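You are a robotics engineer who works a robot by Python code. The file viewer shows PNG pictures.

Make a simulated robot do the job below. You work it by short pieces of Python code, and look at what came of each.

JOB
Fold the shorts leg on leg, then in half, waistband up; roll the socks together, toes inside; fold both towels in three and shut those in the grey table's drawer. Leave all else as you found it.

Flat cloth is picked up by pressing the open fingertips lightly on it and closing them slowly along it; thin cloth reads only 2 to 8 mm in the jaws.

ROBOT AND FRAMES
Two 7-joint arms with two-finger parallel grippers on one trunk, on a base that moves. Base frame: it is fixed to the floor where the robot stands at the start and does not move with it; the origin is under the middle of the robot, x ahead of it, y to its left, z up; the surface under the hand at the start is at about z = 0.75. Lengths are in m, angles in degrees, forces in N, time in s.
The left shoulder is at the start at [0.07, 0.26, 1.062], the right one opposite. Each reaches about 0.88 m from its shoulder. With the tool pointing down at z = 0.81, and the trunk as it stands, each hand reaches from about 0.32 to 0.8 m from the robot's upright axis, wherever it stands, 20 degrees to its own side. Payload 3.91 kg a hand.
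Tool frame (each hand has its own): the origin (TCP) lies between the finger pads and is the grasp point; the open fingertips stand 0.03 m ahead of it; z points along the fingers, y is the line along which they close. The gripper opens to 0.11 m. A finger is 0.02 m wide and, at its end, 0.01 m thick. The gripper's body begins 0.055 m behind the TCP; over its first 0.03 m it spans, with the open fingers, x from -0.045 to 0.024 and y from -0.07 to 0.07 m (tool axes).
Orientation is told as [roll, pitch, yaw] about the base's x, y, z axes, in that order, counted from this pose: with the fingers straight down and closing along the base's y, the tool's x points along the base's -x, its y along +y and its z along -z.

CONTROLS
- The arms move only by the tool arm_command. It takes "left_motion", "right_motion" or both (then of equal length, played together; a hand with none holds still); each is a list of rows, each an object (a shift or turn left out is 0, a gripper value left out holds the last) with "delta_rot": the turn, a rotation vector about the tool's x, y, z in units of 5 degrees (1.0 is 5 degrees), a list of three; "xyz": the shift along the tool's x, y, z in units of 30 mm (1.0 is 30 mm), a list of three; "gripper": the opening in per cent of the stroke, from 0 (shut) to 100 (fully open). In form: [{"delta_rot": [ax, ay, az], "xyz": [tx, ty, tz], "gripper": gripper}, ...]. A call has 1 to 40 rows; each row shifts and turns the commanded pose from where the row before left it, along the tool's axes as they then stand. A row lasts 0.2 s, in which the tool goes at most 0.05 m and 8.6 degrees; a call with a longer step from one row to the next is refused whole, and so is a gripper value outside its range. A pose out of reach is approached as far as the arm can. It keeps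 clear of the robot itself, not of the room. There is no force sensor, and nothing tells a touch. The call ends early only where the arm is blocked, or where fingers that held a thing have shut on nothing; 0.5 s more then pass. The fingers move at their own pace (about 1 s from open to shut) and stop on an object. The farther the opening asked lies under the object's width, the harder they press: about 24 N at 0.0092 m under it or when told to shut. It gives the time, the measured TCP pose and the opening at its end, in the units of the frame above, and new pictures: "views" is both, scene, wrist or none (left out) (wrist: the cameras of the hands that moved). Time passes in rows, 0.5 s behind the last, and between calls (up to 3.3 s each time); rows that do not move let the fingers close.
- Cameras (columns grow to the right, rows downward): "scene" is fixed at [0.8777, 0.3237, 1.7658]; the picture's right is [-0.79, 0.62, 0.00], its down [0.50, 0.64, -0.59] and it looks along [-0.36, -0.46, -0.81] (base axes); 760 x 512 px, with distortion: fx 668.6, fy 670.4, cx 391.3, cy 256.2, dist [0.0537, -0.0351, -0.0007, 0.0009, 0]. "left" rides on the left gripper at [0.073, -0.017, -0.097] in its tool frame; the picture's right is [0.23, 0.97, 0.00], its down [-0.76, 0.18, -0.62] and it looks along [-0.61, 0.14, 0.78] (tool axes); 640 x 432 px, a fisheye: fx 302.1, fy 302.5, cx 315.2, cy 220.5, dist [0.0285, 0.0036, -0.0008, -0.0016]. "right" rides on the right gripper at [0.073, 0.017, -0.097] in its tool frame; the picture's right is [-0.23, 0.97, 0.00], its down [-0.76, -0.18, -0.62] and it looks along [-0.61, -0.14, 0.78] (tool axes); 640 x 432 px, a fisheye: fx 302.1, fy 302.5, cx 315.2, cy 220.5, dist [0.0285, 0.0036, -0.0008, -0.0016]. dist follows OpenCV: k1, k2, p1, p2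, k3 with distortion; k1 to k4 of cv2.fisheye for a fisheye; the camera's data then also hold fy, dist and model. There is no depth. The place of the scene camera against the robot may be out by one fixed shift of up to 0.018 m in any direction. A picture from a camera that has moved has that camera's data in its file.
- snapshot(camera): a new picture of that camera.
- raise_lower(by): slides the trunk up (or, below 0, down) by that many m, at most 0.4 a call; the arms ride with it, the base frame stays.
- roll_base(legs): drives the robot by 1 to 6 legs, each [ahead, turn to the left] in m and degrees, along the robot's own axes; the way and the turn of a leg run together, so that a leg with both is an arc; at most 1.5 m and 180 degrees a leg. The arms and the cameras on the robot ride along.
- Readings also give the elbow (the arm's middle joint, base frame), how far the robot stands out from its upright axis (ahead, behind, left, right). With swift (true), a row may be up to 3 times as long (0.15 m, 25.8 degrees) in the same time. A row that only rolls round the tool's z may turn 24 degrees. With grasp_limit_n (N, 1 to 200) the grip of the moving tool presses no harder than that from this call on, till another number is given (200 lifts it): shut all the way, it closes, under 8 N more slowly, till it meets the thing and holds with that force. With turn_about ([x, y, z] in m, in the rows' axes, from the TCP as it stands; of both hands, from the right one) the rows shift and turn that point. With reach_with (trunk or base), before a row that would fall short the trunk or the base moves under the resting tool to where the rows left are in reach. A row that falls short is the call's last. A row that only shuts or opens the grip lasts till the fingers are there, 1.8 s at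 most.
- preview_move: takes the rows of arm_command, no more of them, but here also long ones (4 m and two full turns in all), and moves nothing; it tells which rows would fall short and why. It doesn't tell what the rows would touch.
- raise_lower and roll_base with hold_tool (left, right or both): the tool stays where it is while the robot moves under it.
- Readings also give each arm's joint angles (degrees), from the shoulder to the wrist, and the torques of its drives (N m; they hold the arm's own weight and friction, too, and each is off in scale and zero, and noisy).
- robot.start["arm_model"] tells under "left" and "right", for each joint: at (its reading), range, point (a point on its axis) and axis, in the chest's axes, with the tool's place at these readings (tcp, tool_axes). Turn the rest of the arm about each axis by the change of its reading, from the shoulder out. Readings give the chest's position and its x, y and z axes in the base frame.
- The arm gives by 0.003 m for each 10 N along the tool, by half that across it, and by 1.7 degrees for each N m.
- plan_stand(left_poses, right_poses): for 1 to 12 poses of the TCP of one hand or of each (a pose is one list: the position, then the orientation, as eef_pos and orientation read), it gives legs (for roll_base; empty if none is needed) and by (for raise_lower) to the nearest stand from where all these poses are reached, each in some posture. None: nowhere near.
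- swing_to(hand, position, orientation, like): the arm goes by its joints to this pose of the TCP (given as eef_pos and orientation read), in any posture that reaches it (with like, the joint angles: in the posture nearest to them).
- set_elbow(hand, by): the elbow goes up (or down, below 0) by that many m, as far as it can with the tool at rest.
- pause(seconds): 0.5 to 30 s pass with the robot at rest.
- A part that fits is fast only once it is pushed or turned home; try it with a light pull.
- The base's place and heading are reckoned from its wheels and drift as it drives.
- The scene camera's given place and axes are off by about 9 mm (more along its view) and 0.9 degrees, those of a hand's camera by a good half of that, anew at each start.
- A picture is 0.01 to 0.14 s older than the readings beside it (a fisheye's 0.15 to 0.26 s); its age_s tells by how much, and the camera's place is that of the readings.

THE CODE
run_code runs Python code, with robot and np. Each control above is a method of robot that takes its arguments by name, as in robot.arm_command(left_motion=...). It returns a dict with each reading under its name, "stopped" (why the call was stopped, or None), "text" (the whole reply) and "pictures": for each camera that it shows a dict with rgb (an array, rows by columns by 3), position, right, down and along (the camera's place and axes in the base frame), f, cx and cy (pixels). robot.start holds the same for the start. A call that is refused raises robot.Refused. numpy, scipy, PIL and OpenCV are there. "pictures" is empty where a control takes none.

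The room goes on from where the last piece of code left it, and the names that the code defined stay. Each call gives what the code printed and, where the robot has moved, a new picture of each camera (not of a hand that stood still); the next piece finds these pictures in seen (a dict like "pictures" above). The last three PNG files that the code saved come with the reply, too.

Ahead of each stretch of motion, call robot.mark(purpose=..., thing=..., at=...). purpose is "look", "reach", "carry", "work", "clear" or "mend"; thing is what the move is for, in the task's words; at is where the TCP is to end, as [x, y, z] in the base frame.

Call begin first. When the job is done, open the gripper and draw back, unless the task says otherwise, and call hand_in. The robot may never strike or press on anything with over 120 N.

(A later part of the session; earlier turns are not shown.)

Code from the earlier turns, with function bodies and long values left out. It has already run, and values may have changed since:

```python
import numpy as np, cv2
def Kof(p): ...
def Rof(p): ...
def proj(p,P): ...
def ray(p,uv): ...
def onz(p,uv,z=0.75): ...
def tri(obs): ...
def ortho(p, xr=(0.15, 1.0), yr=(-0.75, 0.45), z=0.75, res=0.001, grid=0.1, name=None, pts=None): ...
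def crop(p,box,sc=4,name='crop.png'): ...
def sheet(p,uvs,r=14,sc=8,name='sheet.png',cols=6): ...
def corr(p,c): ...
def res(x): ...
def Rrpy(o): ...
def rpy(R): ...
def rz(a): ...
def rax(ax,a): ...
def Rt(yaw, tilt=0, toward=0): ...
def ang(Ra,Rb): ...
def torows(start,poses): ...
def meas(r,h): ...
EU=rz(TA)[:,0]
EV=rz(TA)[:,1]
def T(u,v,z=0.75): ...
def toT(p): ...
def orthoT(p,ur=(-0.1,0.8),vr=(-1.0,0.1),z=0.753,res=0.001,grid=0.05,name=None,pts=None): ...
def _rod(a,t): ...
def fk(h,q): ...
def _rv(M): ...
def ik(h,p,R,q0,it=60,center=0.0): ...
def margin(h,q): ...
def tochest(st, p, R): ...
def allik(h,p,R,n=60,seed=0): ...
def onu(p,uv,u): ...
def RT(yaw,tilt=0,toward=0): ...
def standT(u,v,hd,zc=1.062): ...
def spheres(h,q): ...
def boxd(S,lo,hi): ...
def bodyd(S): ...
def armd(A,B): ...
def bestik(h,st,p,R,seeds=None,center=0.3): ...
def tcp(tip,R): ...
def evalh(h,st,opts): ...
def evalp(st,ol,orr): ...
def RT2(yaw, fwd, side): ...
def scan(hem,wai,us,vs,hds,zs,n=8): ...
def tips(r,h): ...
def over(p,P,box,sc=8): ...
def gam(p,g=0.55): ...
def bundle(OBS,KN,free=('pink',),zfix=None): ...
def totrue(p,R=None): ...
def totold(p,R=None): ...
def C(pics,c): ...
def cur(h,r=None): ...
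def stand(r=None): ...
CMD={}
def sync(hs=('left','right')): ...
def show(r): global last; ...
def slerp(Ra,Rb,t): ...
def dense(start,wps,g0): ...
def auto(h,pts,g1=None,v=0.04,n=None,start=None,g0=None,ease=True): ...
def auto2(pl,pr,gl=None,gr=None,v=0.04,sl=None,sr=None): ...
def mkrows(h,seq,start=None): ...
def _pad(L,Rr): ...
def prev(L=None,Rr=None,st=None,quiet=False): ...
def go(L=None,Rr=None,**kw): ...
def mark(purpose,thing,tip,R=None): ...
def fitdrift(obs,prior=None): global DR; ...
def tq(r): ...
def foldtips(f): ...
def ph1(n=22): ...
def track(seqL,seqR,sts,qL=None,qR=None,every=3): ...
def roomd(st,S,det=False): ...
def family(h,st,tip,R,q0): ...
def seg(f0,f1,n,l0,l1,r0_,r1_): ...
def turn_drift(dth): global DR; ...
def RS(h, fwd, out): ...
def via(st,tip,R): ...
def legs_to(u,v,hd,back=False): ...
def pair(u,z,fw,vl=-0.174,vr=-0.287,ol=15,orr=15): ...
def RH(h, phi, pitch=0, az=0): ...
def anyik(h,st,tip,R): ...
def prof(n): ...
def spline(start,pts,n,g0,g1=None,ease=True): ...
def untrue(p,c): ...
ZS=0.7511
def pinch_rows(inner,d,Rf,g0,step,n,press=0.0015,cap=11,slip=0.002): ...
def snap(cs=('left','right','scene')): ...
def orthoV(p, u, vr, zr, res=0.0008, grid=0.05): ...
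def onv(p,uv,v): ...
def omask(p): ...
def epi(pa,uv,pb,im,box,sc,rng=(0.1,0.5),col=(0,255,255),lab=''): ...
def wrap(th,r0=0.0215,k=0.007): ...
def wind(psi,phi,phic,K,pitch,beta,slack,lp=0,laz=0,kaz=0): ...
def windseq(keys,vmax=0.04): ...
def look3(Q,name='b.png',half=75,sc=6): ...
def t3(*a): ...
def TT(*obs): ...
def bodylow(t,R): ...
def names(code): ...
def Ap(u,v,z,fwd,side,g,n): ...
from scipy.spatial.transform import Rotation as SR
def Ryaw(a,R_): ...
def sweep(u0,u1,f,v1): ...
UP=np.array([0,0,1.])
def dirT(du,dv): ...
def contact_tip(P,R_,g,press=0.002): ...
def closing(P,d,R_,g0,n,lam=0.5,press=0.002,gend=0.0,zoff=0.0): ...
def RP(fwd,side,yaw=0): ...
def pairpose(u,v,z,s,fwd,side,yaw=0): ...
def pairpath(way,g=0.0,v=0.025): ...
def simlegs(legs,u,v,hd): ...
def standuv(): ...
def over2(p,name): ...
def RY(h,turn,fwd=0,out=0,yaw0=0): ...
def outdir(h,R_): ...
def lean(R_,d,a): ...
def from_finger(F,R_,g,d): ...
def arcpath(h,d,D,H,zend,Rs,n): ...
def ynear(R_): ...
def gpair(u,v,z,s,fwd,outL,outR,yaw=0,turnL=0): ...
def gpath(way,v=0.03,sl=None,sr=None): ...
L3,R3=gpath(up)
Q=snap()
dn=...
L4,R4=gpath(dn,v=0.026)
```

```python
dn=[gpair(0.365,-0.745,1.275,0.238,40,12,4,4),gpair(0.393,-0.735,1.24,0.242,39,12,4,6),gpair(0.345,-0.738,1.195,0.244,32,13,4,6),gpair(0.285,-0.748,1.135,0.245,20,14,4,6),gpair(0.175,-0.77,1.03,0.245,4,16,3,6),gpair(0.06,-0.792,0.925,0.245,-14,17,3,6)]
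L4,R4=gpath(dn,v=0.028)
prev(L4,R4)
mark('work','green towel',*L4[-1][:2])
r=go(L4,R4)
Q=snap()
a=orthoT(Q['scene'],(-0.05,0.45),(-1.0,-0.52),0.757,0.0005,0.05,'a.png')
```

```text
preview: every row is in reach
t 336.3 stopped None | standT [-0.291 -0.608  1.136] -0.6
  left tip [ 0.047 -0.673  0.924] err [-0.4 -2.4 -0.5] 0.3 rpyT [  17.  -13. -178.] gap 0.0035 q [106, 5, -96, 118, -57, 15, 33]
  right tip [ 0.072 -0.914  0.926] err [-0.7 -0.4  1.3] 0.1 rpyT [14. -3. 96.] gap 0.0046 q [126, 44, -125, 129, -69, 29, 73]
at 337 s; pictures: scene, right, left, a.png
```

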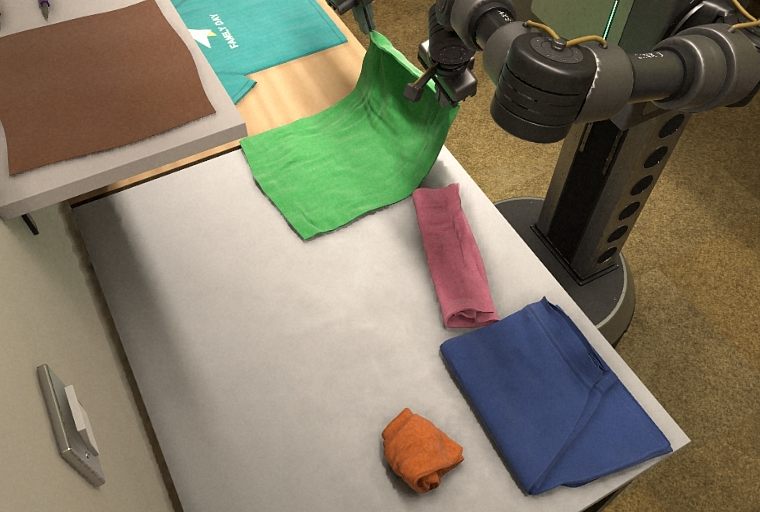

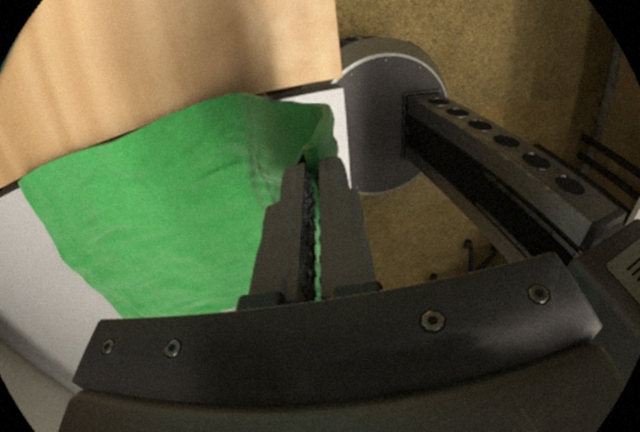

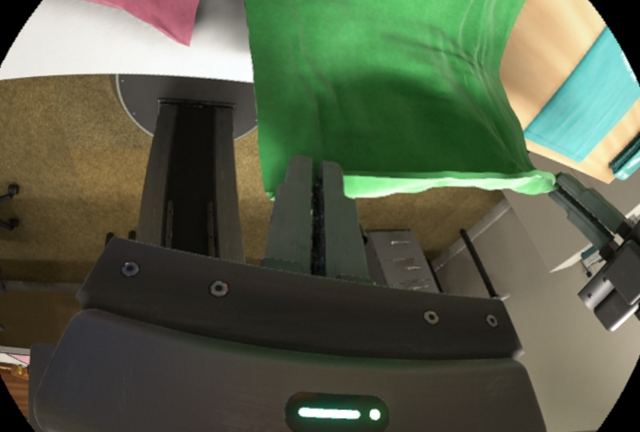

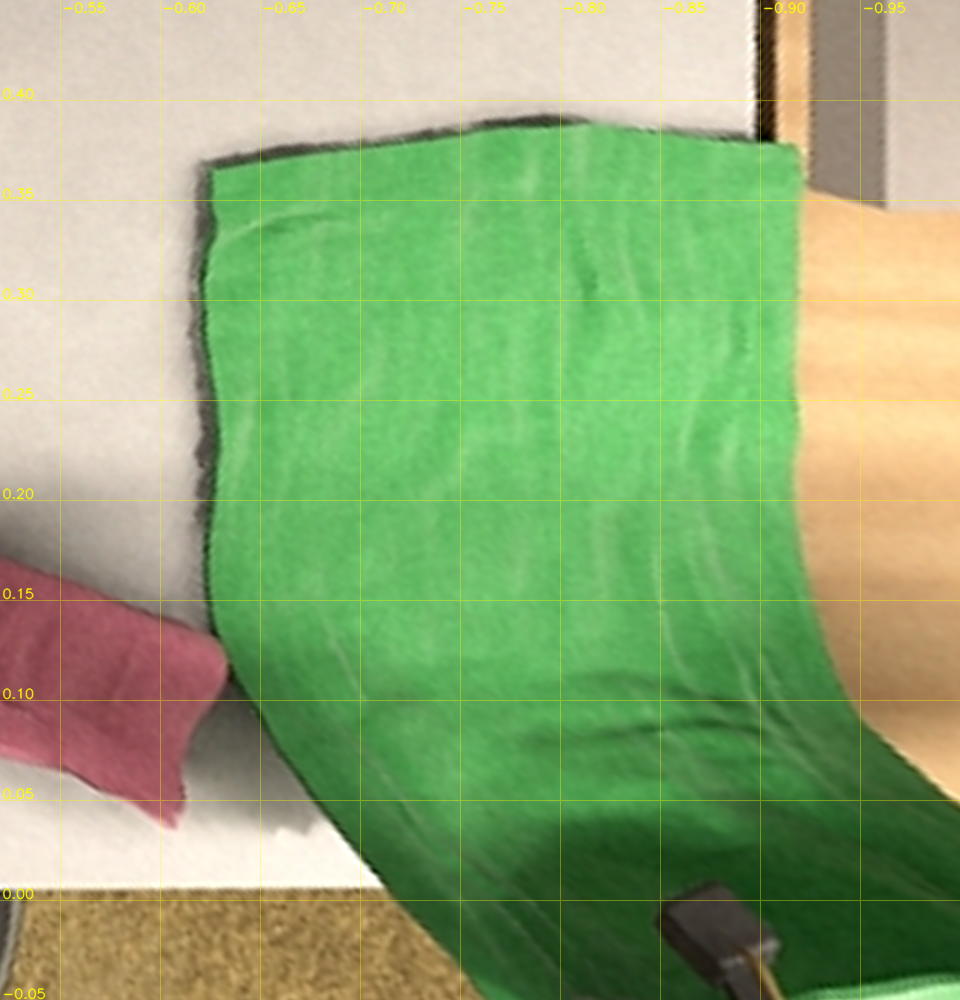

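```python
dn=[gpair(0.045,-0.785,0.89,0.244,-14,17,3,3),gpair(0.10,-0.780,0.862,0.243,-10,13,2,2),gpair(0.155,-0.779,0.82,0.243,-6,10,1,2),gpair(0.186,-0.779,0.78,0.243,-3,8,0,2)]
L4,R4=gpath(dn,v=0.017)
n=len(R4)
R4=[(t,SR.from_rotvec(-EV*np.radians(-14*(i+1)/n)).as_matrix()@R,g) for i,(t,R,g) in enumerate(R4)]
print(n)
prev(L4,R4)
o=track(L4,R4,[stand()]*len(L4))
mark('work','green towel',*L4[-1][:2])
r=go(L4,R4)
Q=snap()
a=orthoT(Q['scene'],(-0.05,0.45),(-1.0,-0.52),0.76,0.0005,0.05,'a.png')
```

```text
18
preview: every row is in reach
0 hd -1 e 0.000 0.000 [106.   6. -96. 119. -56.  14.  33.] [ 122.   46. -119.  130.  -73.   28.   74.] arms 0.158 body 0.073 0.154 room 0.252 0.259
3 hd -1 e 0.000 0.000 [102.   5. -99. 119. -56.  11.  29.] [ 115.   46. -118.  131.  -73.   24.   78.] arms 0.156 body 0.073 0.156 room 0.220 0.226
6 hd -1 e 0.000 0.000 [ 102.    4. -102.  113.  -58.   12.   23.] [ 112.   43. -119.  123.  -72.   23.   74.] arms 0.149 body 0.071 0.150 room 0.207 0.208
9 hd -1 e 0.000 0.000 [ 101.    3. -105.  106.  -60.   12.   16.] [ 109.   39. -120.  114.  -72.   22.   69.] arms 0.142 body 0.068 0.143 room 0.189 0.188
12 hd -1 e 0.000 0.000 [  98.    1. -107.   99.  -61.   10.   11.] [ 105.   35. -121.  105.  -72.   22.   63.] arms 0.137 body 0.065 0.137 room 0.166 0.163
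15 hd -1 e 0.000 0.000 [  95.   -1. -108.   92.  -63.    7.    6.] [ 100.   32. -121.   96.  -72.   21.   58.] arms 0.133 body 0.062 0.132 room 0.137 0.132
17 hd -1 e 0.000 0.000 [  93.   -2. -108.   89.  -63.    6.    4.] [  98.   30. -122.   91.  -72.   21.   56.] arms 0.131 body 0.060 0.129 room 0.123 0.118
t 341.5 stopped None | standT [-0.291 -0.608  1.135] -0.6
  left tip [ 0.181 -0.659  0.78 ] err [-1.1 -1.8 -0.4] 0.3 rpyT [   8.   -3. -178.] gap 0.0035 q [96, -3, -114, 90, -57, 9, 6]
  right tip [ 0.189 -0.9    0.781] err [-1.3  0.8  1.1] 0.4 rpyT [17. -0. 92.] gap 0.0046 q [101, 30, -126, 93, -68, 22, 58]
at 342 s; pictures: scene, right, left, a.png
```

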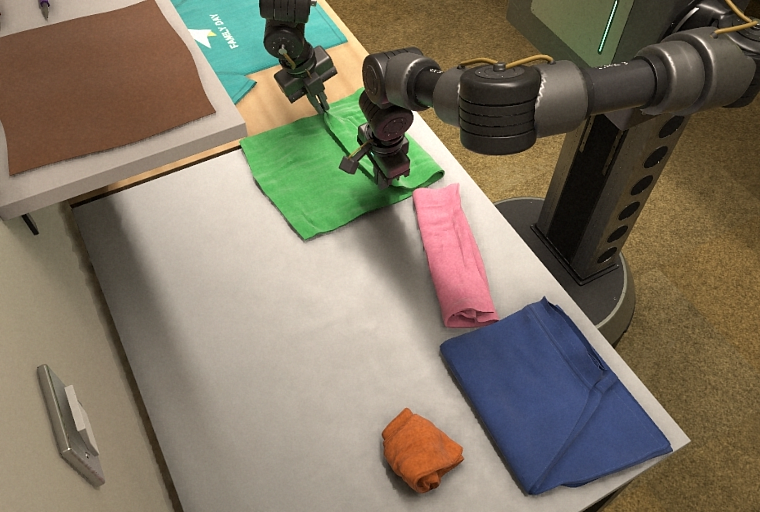

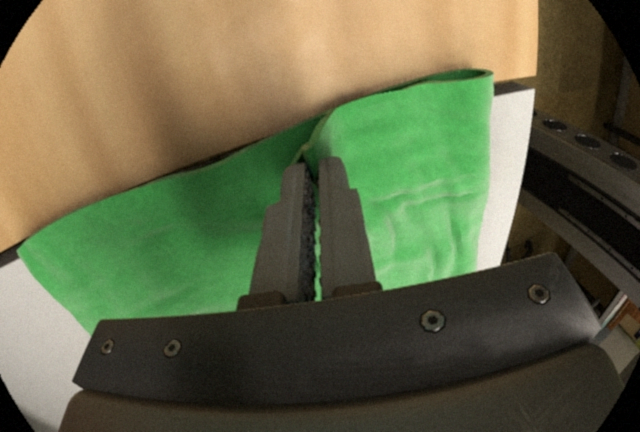

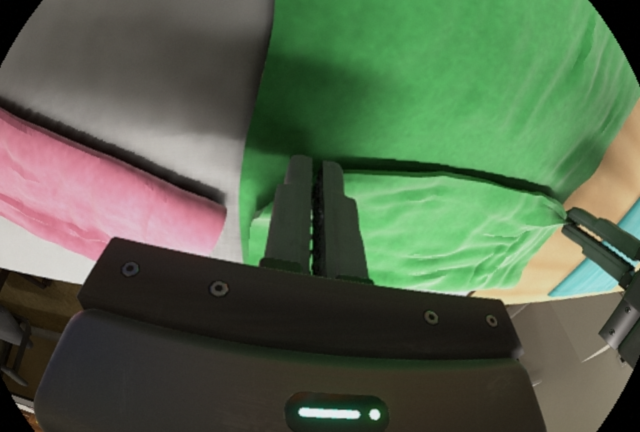

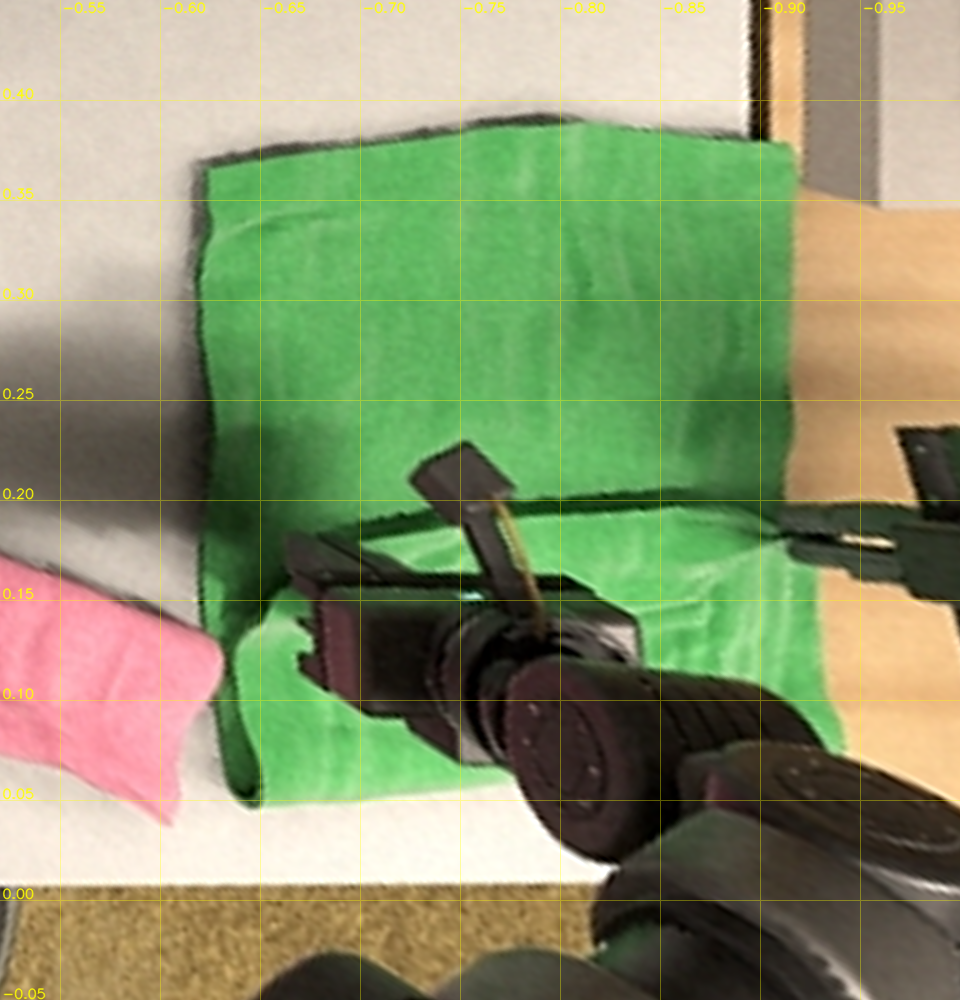

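```python
print('fold R',toT(onz(Q['right'],(493,73),0.76)).round(3),'fold R mid',toT(onz(Q['right'],(478,260),0.762)).round(3))
print('FR',toT(onz(Q['right'],(17,250),0.756)).round(3),'side',toT(onz(Q['right'],(300,122),0.756)).round(3),toT(onz(Q['right'],(150,178),0.756)).round(3))
print('fold L',toT(onz(Q['scene'],(445,171),0.76)).round(3),'FL',toT(onz(Q['scene'],(304,239),0.756)).round(3))
print('left side',toT(onz(Q['left'],(245,150),0.756)).round(3),toT(onz(Q['left'],(272,10),0.756)).round(3),'pink end',toT(onz(Q['left'],(225,208),0.77)).round(3))
crop(gam(Q['right'],0.6),(240,50,520,260),4,'b.png')
crop(gam(Q['left'],0.7),(200,110,440,290),4,'a.png')
```

```text
fold R [[ 0.062 -0.924  0.76 ]] fold R mid [[ 0.056 -0.759  0.762]]
FR [[ 0.375 -0.913  0.756]] side [[ 0.185 -0.919  0.756]] [[ 0.266 -0.918  0.756]]
fold L [[ 0.044 -0.644  0.76 ]] FL [[ 0.365 -0.627  0.756]]
left side [[ 0.175 -0.625  0.756]] [[ 0.25  -0.624  0.756]] pink end [[ 0.143 -0.618  0.77 ]]
at 342 s; pictures: b.png, a.png
```

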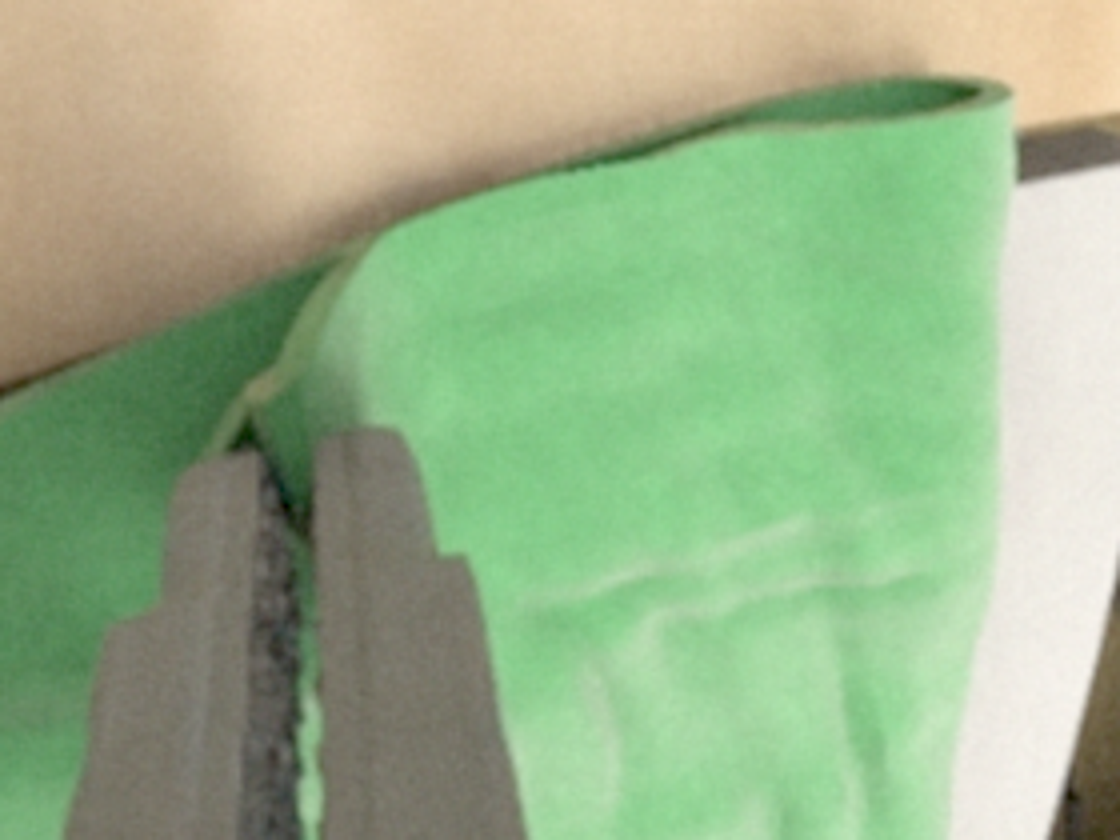

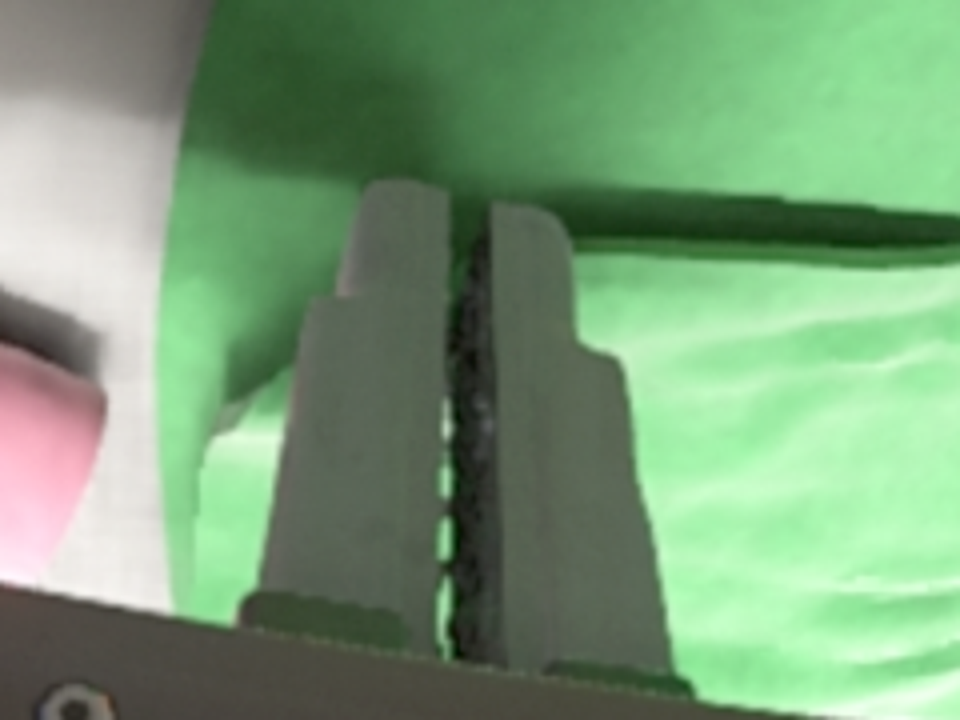

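```python
tl,RL_=CMD['left']; tr_,RR_=CMD['right']
tl2=T(0.200,-0.656,0.767); tr2=T(0.205,-0.899,0.767)
RL2=RY('left',0,-3,2,2); RR2=RY('right',90,-10,0,2)
L3=dense(CMD['left'],[(tl2+UP*0.005,slerp(RL_,RL2,0.6),0.0,2),(tl2,RL2,0.0,1),(tl2+EV*0.019,RL2,0.042,4)],0.0)
R3=dense(CMD['right'],[(tr2+UP*0.005,RR_,0.0,2),(tr2,slerp(RR_,RR2,0.3),0.0,1),(tr2+EU*0.016,RY('right',90,-4,0,2),0.036,4)],0.0)
prev(L3,R3)
mark('clear','green towel',*L3[-1][:2])
r=go(L3,R3)
Q=snap()
crop(gam(Q['left'],0.7),(180,100,460,290),4,'a.png')
crop(gam(Q['right'],0.6),(220,60,500,280),4,'b.png')
c=orthoT(Q['scene'],(-0.0,0.42),(-0.98,-0.55),0.76,0.0005,0.05,'c.png')
```

```text
preview: every row is in reach
t 343.5 stopped None | standT [-0.291 -0.608  1.135] -0.6
  left tip [ 0.199 -0.639  0.767] err [-0.9 -2.4  0.3] 0.1 rpyT [   2.   -3. -178.] gap 0.042 q [96, -6, -117, 83, -60, 12, 3]
  right tip [ 0.22  -0.899  0.768] err [-0.8  0.4  1. ] 0.1 rpyT [ 4.  0. 92.] gap 0.0354 q [100, 33, -124, 98, -62, 8, 61]
at 344 s; pictures: scene, right, left, a.png, b.png, c.png
```

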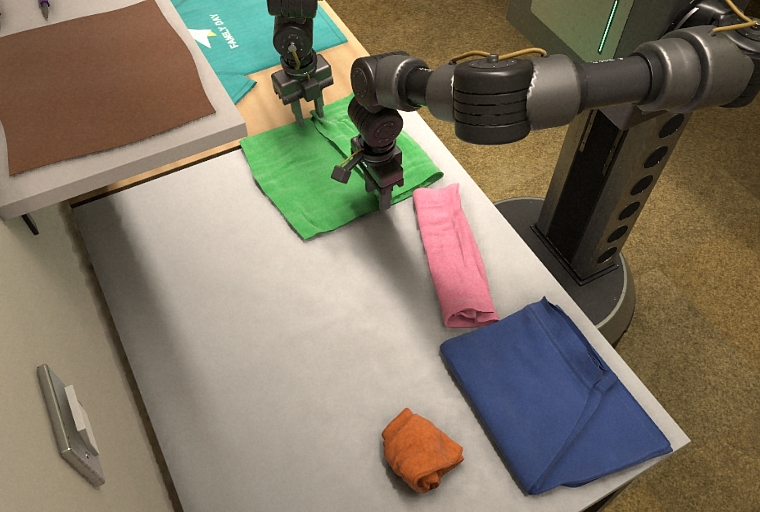

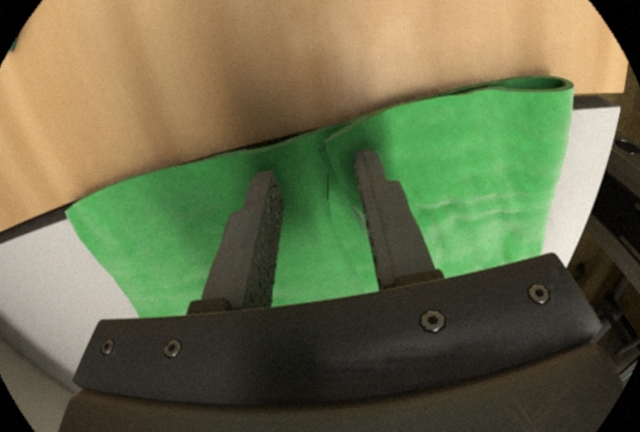

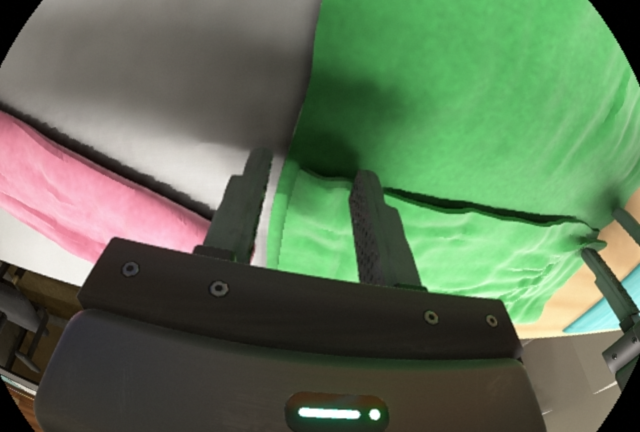

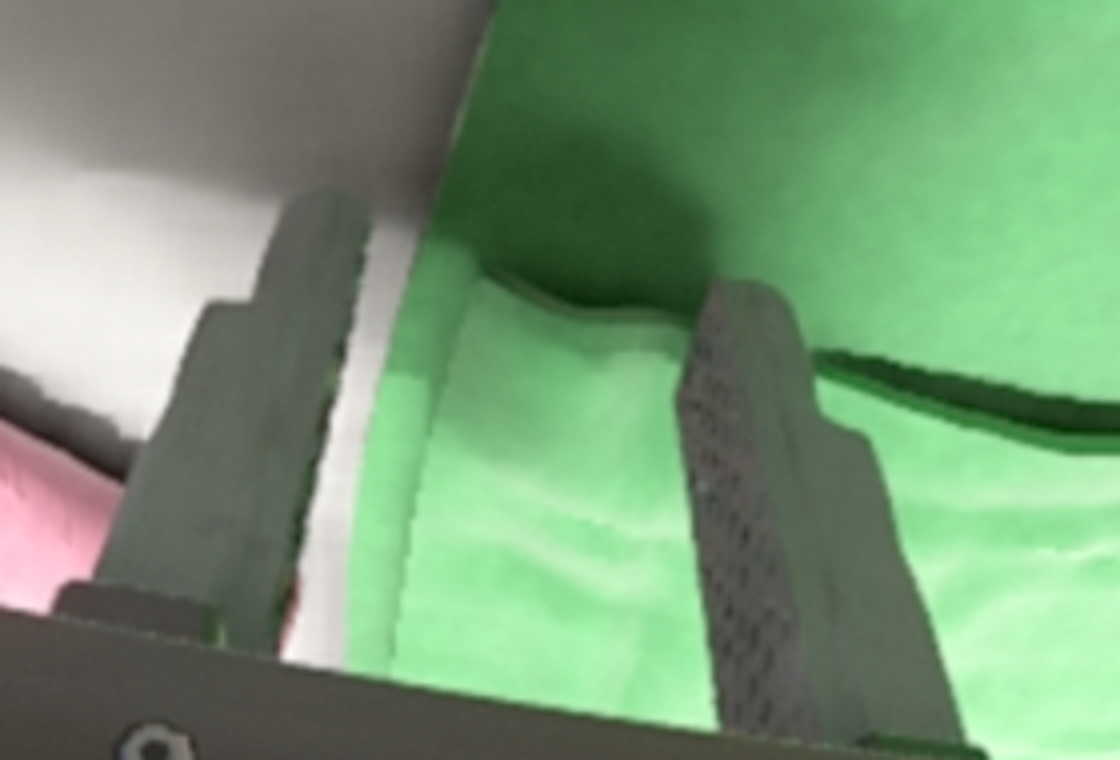

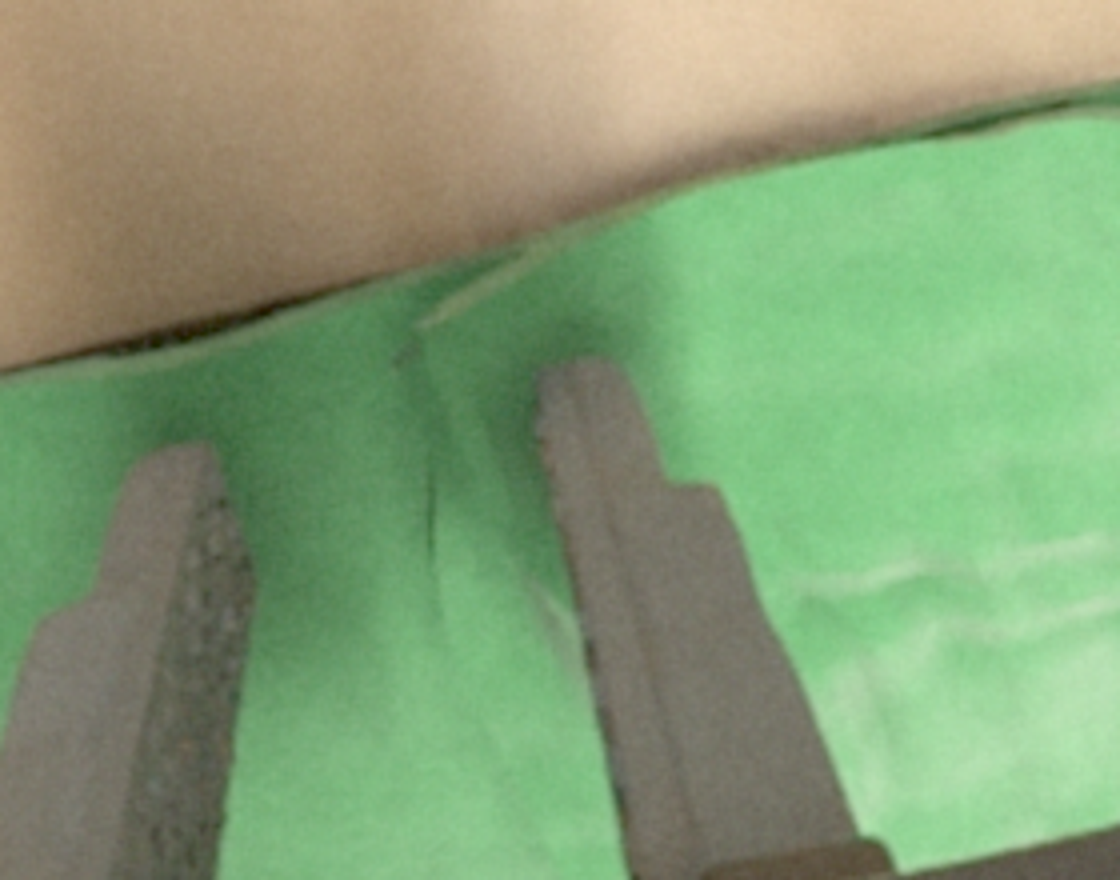

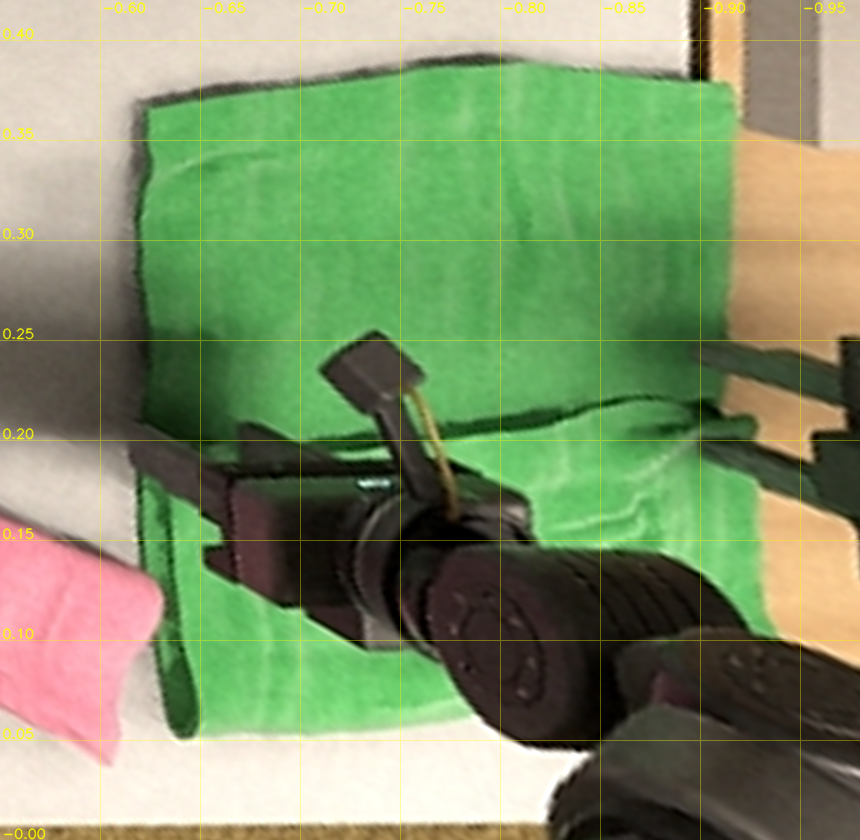

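```python
g0=0.044
yA,yB=7,-3
RgA=RY('left',90,-2.5,6,yA); RgB=RY('right',90,-2.5,0,yB)
aA=Ryaw(yA,np.eye(3))@EU; aB=Ryaw(yB,np.eye(3))@EU
bA=Ryaw(yA,np.eye(3))@EV; bB=Ryaw(yB,np.eye(3))@EV
GA=T(0.365,-0.627,ZS); GB=T(0.378,-0.884,ZS)
PA=GA-bA*0.006+aA*(g0/2-0.035); PB=GB+aB*(g0/2-0.035)
tA=contact_tip(PA,RgA,g0,0.0012); tB=contact_tip(PB,RgB,g0,0.0012)
tl,RL_=CMD['left']; tr_,RR_=CMD['right']
pl=[(tl+UP*0.028+EU*0.012,slerp(RL_,RgA,0.15)),(tA+UP*0.045-EU*0.05,slerp(RL_,RgA,0.7)),(tA+UP*0.025,RgA)]
pr=[(tr_+UP*0.03+EU*0.008,slerp(RR_,RgB,0.15)),(tB+UP*0.045-EU*0.05,slerp(RR_,RgB,0.7)),(tB+UP*0.025,RgB)]
L3,R3=auto2(pl,pr,g0,g0,v=0.035)
print(len(L3))
prev(L3+[(tA,RgA,g0)],R3+[(tB,RgB,g0)])
o=track(L3+[(tA,RgA,g0)],R3+[(tB,RgB,g0)],[stand()]*(len(L3)+1))
```

```text
13
preview: every row is in reach
0 hd -1 e 0.000 0.000 [  95.   -5. -113.   83.  -65.   11.    5.] [  97.   34. -117.   97.  -68.    7.   59.] arms 0.138 body 0.054 0.136 room 0.120 0.120
3 hd -1 e 0.000 0.000 [  96.   -5. -112.   77.  -66.   15.   23.] [  99.   33. -116.   94.  -70.    9.   59.] arms 0.139 body 0.054 0.133 room 0.141 0.142
6 hd -1 e 0.000 0.000 [  95.   -8. -113.   62.  -67.   20.   37.] [  98.   27. -117.   80.  -70.   14.   53.] arms 0.135 body 0.047 0.122 room 0.135 0.112
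9 hd -1 e 0.000 0.000 [  93.  -14. -119.   42.  -67.   28.   50.] [  96.   20. -118.   63.  -71.   18.   46.] arms 0.133 body 0.033 0.108 room 0.104 0.076
12 hd -1 e 0.000 0.000 [  91.  -21. -140.   30.  -53.   47.   75.] [  92.   14. -119.   46.  -72.   22.   37.] arms 0.130 body 0.022 0.095 room 0.111 0.060
13 hd -1 e 0.000 0.000 [  88.  -21. -144.   28.  -48.   48.   77.] [  89.   13. -118.   43.  -71.   21.   35.] arms 0.134 body 0.020 0.093 room 0.096 0.076
at 344 s; pictures: scene
```

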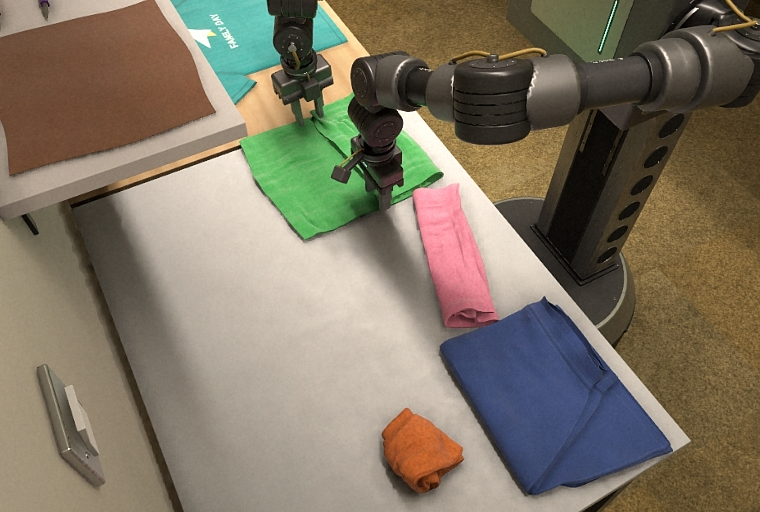

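```python
RgA=RY('left',90,-2,11,yA)
PA=GA-bA*0.007+aA*(g0/2-0.035)
tA=contact_tip(PA,RgA,g0,0.0012)
pl=[(tl+UP*0.028+EU*0.012,slerp(RL_,RgA,0.15)),(tA+UP*0.045-EU*0.05,slerp(RL_,RgA,0.7)),(tA+UP*0.025,RgA)]
L3,R3=auto2(pl,pr,g0,g0,v=0.035)
prev(L3+[(tA,RgA,g0)],R3+[(tB,RgB,g0)])
o=track(L3+[(tA,RgA,g0)],R3+[(tB,RgB,g0)],[stand()]*(len(L3)+1),every=20)
mark('reach','green towel',*L3[-1][:2])
r=go(L3,R3)
Q=snap()
a=orthoT(gam(Q['left'],0.8),(0.03,0.42),(-0.80,-0.58),0.757,0.0004,0.02,'a.png')
b=orthoT(gam(Q['right'],0.6),(0.03,0.42),(-0.97,-0.75),0.757,0.0004,0.02,'b.png')
```

```text
preview: every row is in reach
0 hd -1 e 0.000 0.000 [  95.   -5. -113.   83.  -65.   11.    4.] [  97.   34. -117.   97.  -68.    7.   59.] arms 0.138 body 0.054 0.136 room 0.120 0.120
13 hd -1 e 0.000 0.000 [  87.  -16. -126.   30.  -57.   35.   66.] [  89.   13. -118.   43.  -71.   21.   35.] arms 0.152 body 0.029 0.093 room 0.095 0.076
t 346.6 stopped None | standT [-0.291 -0.608  1.136] -0.6
  left tip [ 0.353 -0.648  0.777] err [-0.9 -2.5 -0.4] 0.3 rpyT [ -2. -11. -83.] gap 0.042 q [88, -18, -122, 26, -64, 35, 60]
  right tip [ 0.363 -0.883  0.777] err [-1.5  0.6  0.8] 0.2 rpyT [ 2. -0. 87.] gap 0.0444 q [95, 14, -128, 51, -65, 28, 44]
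at 347 s; pictures: scene, right, left, a.png, b.png
```

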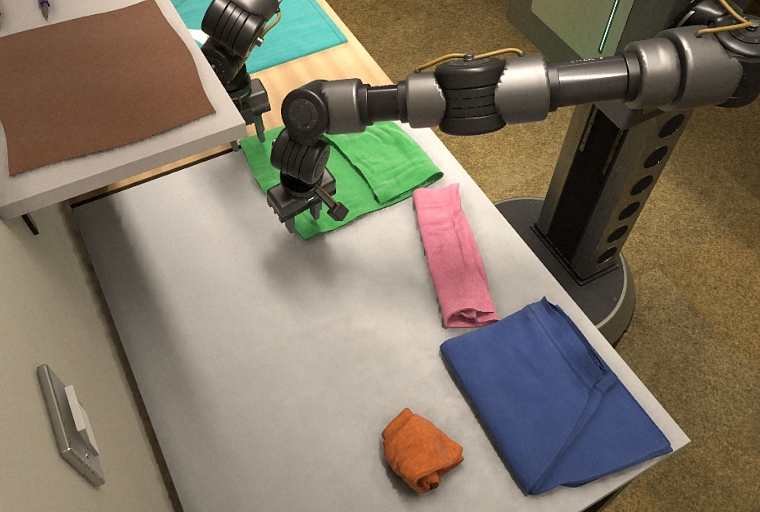

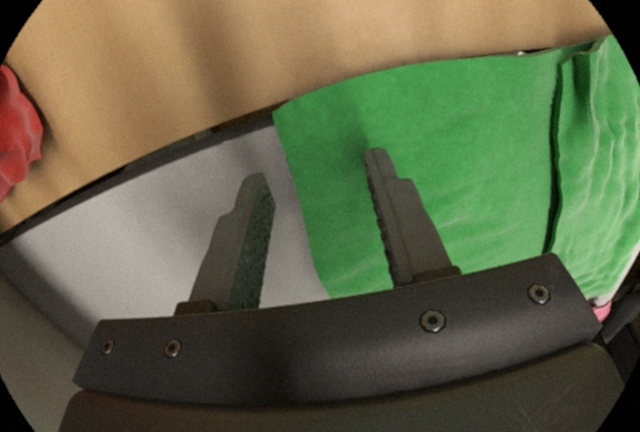

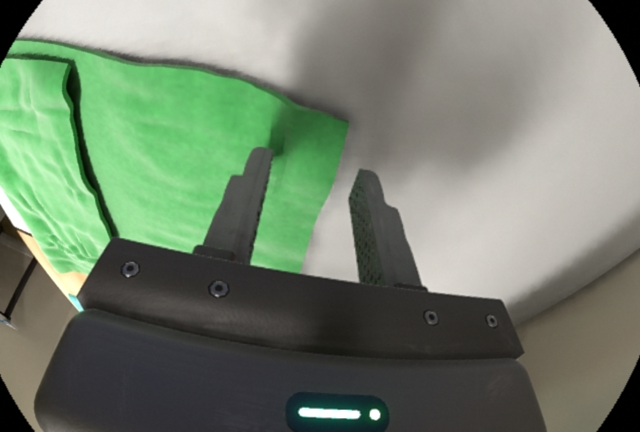

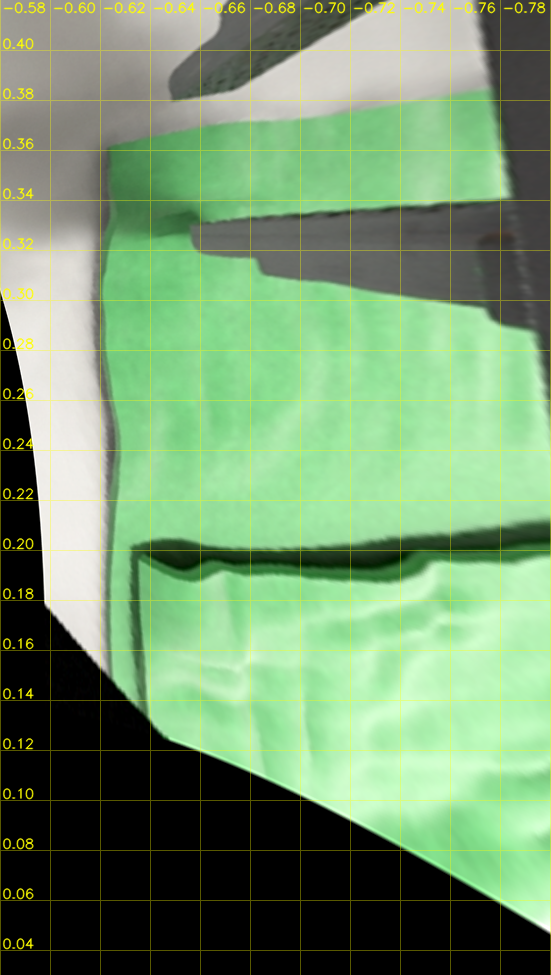

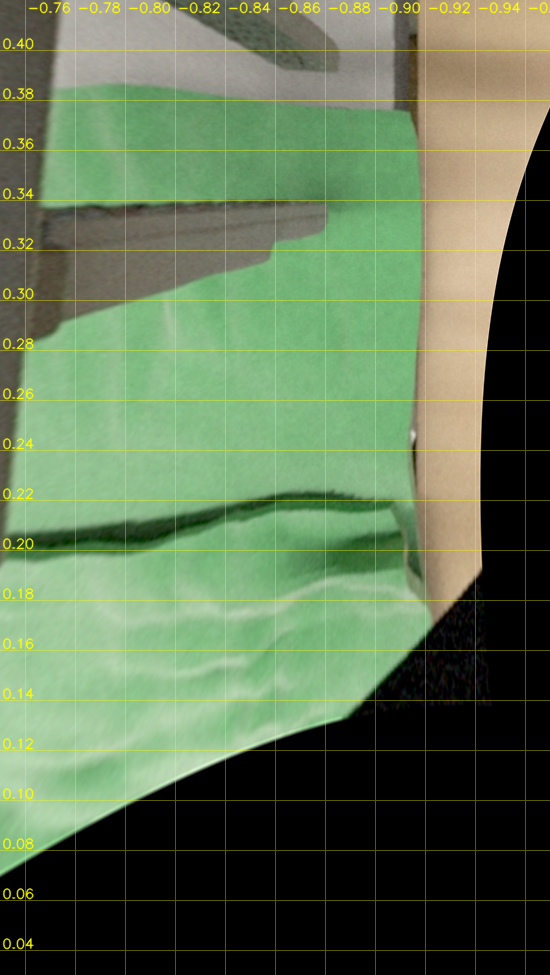

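```python
yA,yB=9,-2
RgA=RY('left',90,-2.2,10,yA); RgB=RY('right',90,-2.5,0,yB)
aA=Ryaw(yA,np.eye(3))@EU; aB=Ryaw(yB,np.eye(3))@EU
bA=Ryaw(yA,np.eye(3))@EV
PA=T(0.362,-0.624,ZS)-bA*0.006+aA*(g0/2-0.034); PB=T(0.377,-0.890,ZS)+aB*(g0/2-0.034)
tA=contact_tip(PA,RgA,g0,0.0014); tB=contact_tip(PB,RgB,g0,0.0012)
L3=dense(CMD['left'],[(tA+UP*0.012,RgA,g0,2),(tA,RgA,g0,3)],g0)
R3=dense(CMD['right'],[(tB+UP*0.012,RgB,g0,2),(tB,RgB,g0,3)],g0)
cL=closing(PA,-aA,RgA,g0,9,lam=0.9,press=0.0016); cR=closing(PB,-aB,RgB,g0,9,lam=0.9,press=0.0013)
prev(L3+cL,R3+cR)
mark('reach','green towel',*L3[-1][:2])
r=go(L3+cL,R3+cR)
Q=snap()
crop(gam(Q['left'],0.8),(180,60,440,260),4,'a.png')
crop(gam(Q['right'],0.6),(200,60,460,260),4,'b.png')
```

```text
preview: every row is in reach
t 354.7 stopped None | standT [-0.291 -0.608  1.136] -0.6
  left tip [ 0.337 -0.646  0.754] err [-0.4 -2.   2. ] 0.1 rpyT [ -2. -10. -81.] gap 0.0062 q [87, -14, -117, 36, -63, 26, 66]
  right tip [ 0.349 -0.888  0.753] err [-0.2  1.   3.2] 0.3 rpyT [ 2. -0. 88.] gap 0.0075 q [92, 17, -123, 55, -65, 21, 43]
at 355 s; pictures: scene, right, left, a.png, b.png
```

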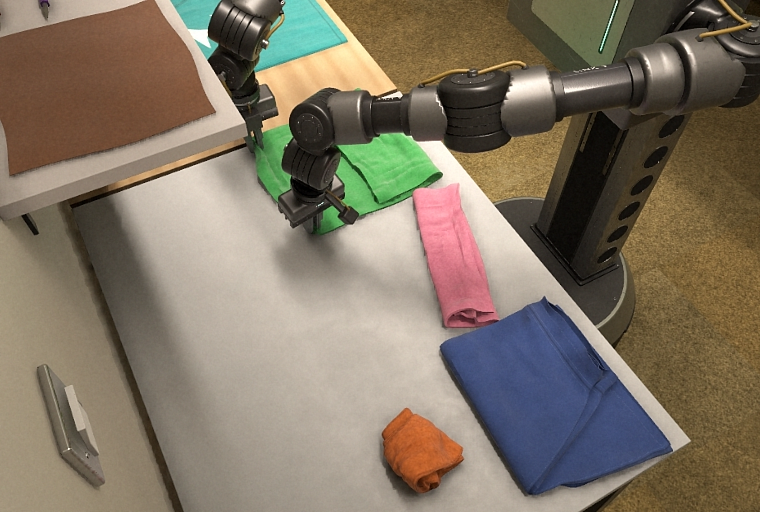

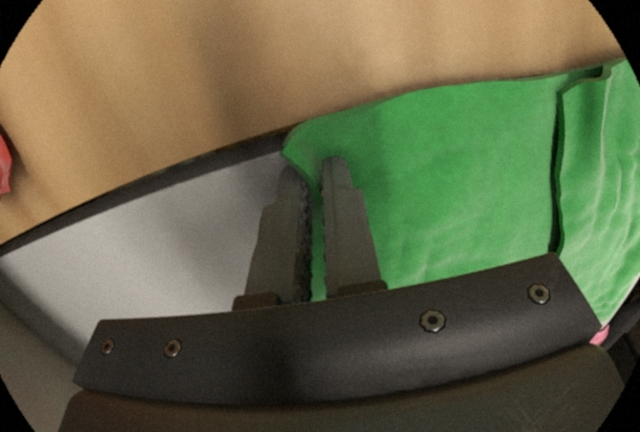

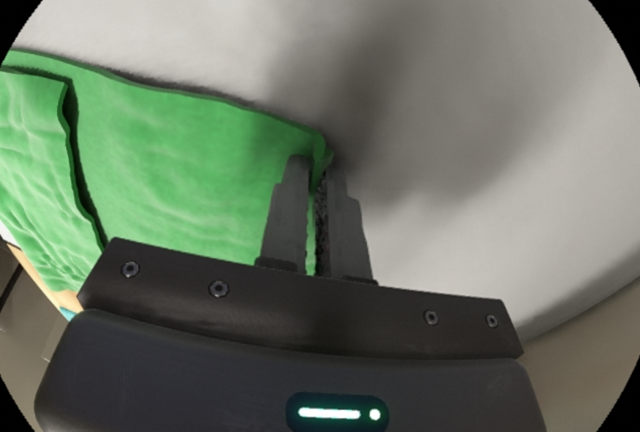

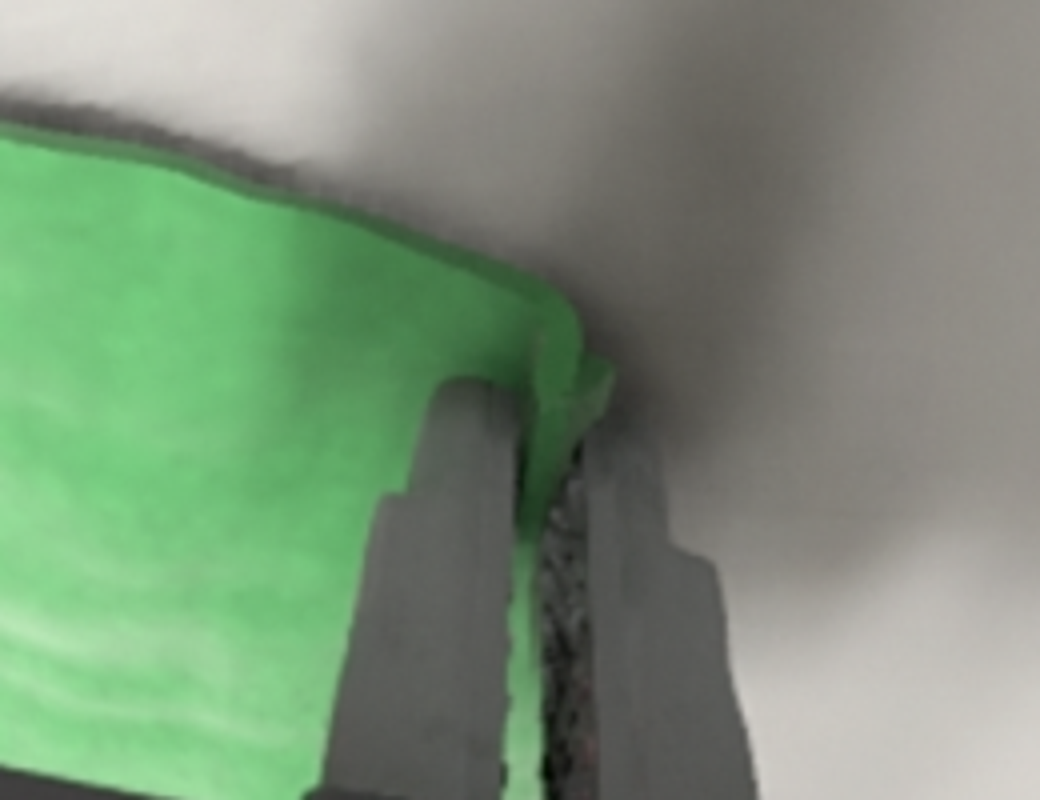

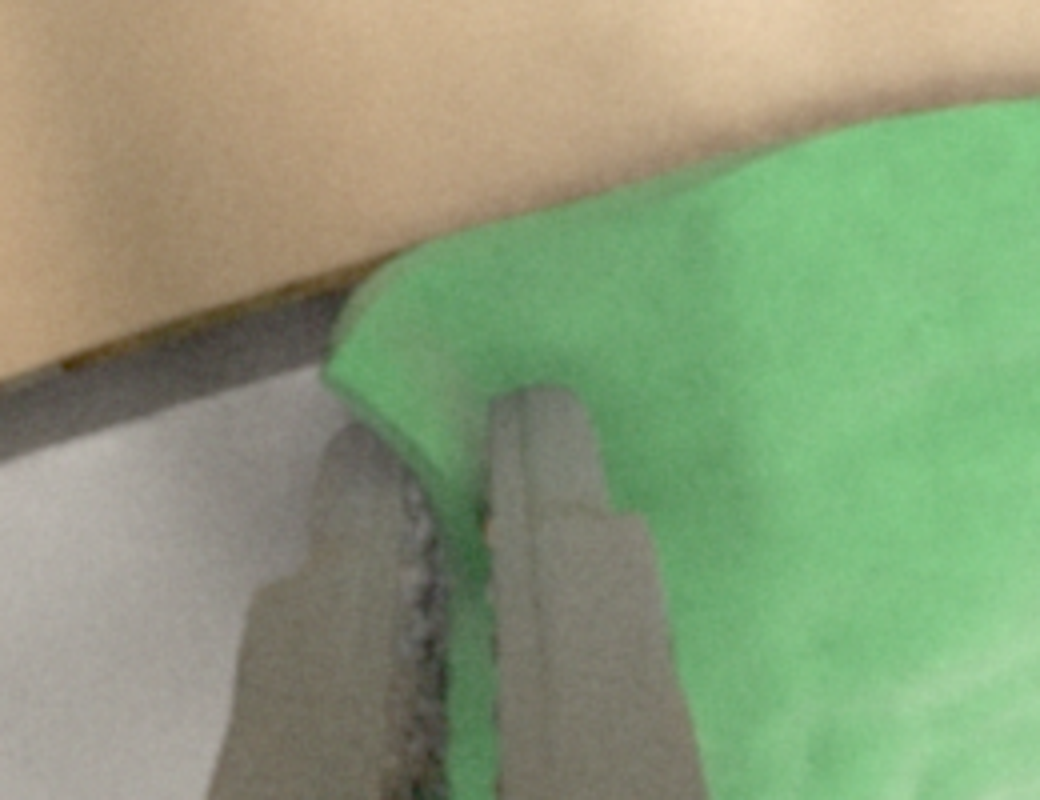

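```python
dLv=T(0.088,-0.651,0)-T(*toT(CMD['left'][0])[:2],0); dRv=T(0.105,-0.893,0)-T(*toT(CMD['right'][0])[:2],0)
L3=arcpath('left',dLv/np.linalg.norm(dLv),np.linalg.norm(dLv),0.088,0.787,lambda f:RY('left',90,-2.2+19*f**1.3,10+4*f,9-6*f),19)
R3=arcpath('right',dRv/np.linalg.norm(dRv),np.linalg.norm(dRv),0.086,0.787,lambda f:RY('right',90,-2.5+19*f**1.3,0,-2+5*f),19)
prev(L3,R3)
o=track(L3,R3,[stand()]*len(L3))
```

```text
preview: every row is in reach
0 hd -1 e 0.000 0.000 [  88.   -9. -111.   44.  -65.   19.   67.] [  92.   19. -117.   58.  -70.   17.   42.] arms 0.160 body 0.043 0.107 room 0.108 0.083
3 hd -1 e 0.000 0.000 [  93.   -2. -106.   65.  -66.   11.   79.] [  98.   27. -115.   77.  -70.   12.   51.] arms 0.161 body 0.059 0.121 room 0.124 0.100
6 hd -1 e 0.000 0.000 [  98.    2. -105.   84.  -64.    6.   92.] [ 104.   33. -115.   95.  -70.    7.   61.] arms 0.162 body 0.067 0.133 room 0.171 0.149
9 hd -1 e 0.000 0.000 [ 102.    3. -105.  100.  -63.    0.  105.] [ 107.   39. -115.  112.  -70.    2.   70.] arms 0.163 body 0.069 0.143 room 0.197 0.198
12 hd -1 e 0.000 0.000 [ 102.    1. -106.  112.  -64.   -9.  116.] [ 106.   42. -115.  126.  -70.   -7.   79.] arms 0.164 body 0.065 0.150 room 0.183 0.185
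15 hd -1 e 0.000 0.000 [ 100.   -3. -109.  120.  -65.  -19.  127.] [ 103.   44. -116.  136.  -70.  -19.   86.] arms 0.165 body 0.056 0.153 room 0.155 0.159
18 hd -1 e 0.000 0.000 [  96.   -9. -113.  124.  -68.  -29.  135.] [  97.   44. -119.  141.  -70.  -32.   90.] arms 0.167 body 0.045 0.153 room 0.120 0.125
at 355 s; pictures: scene
```

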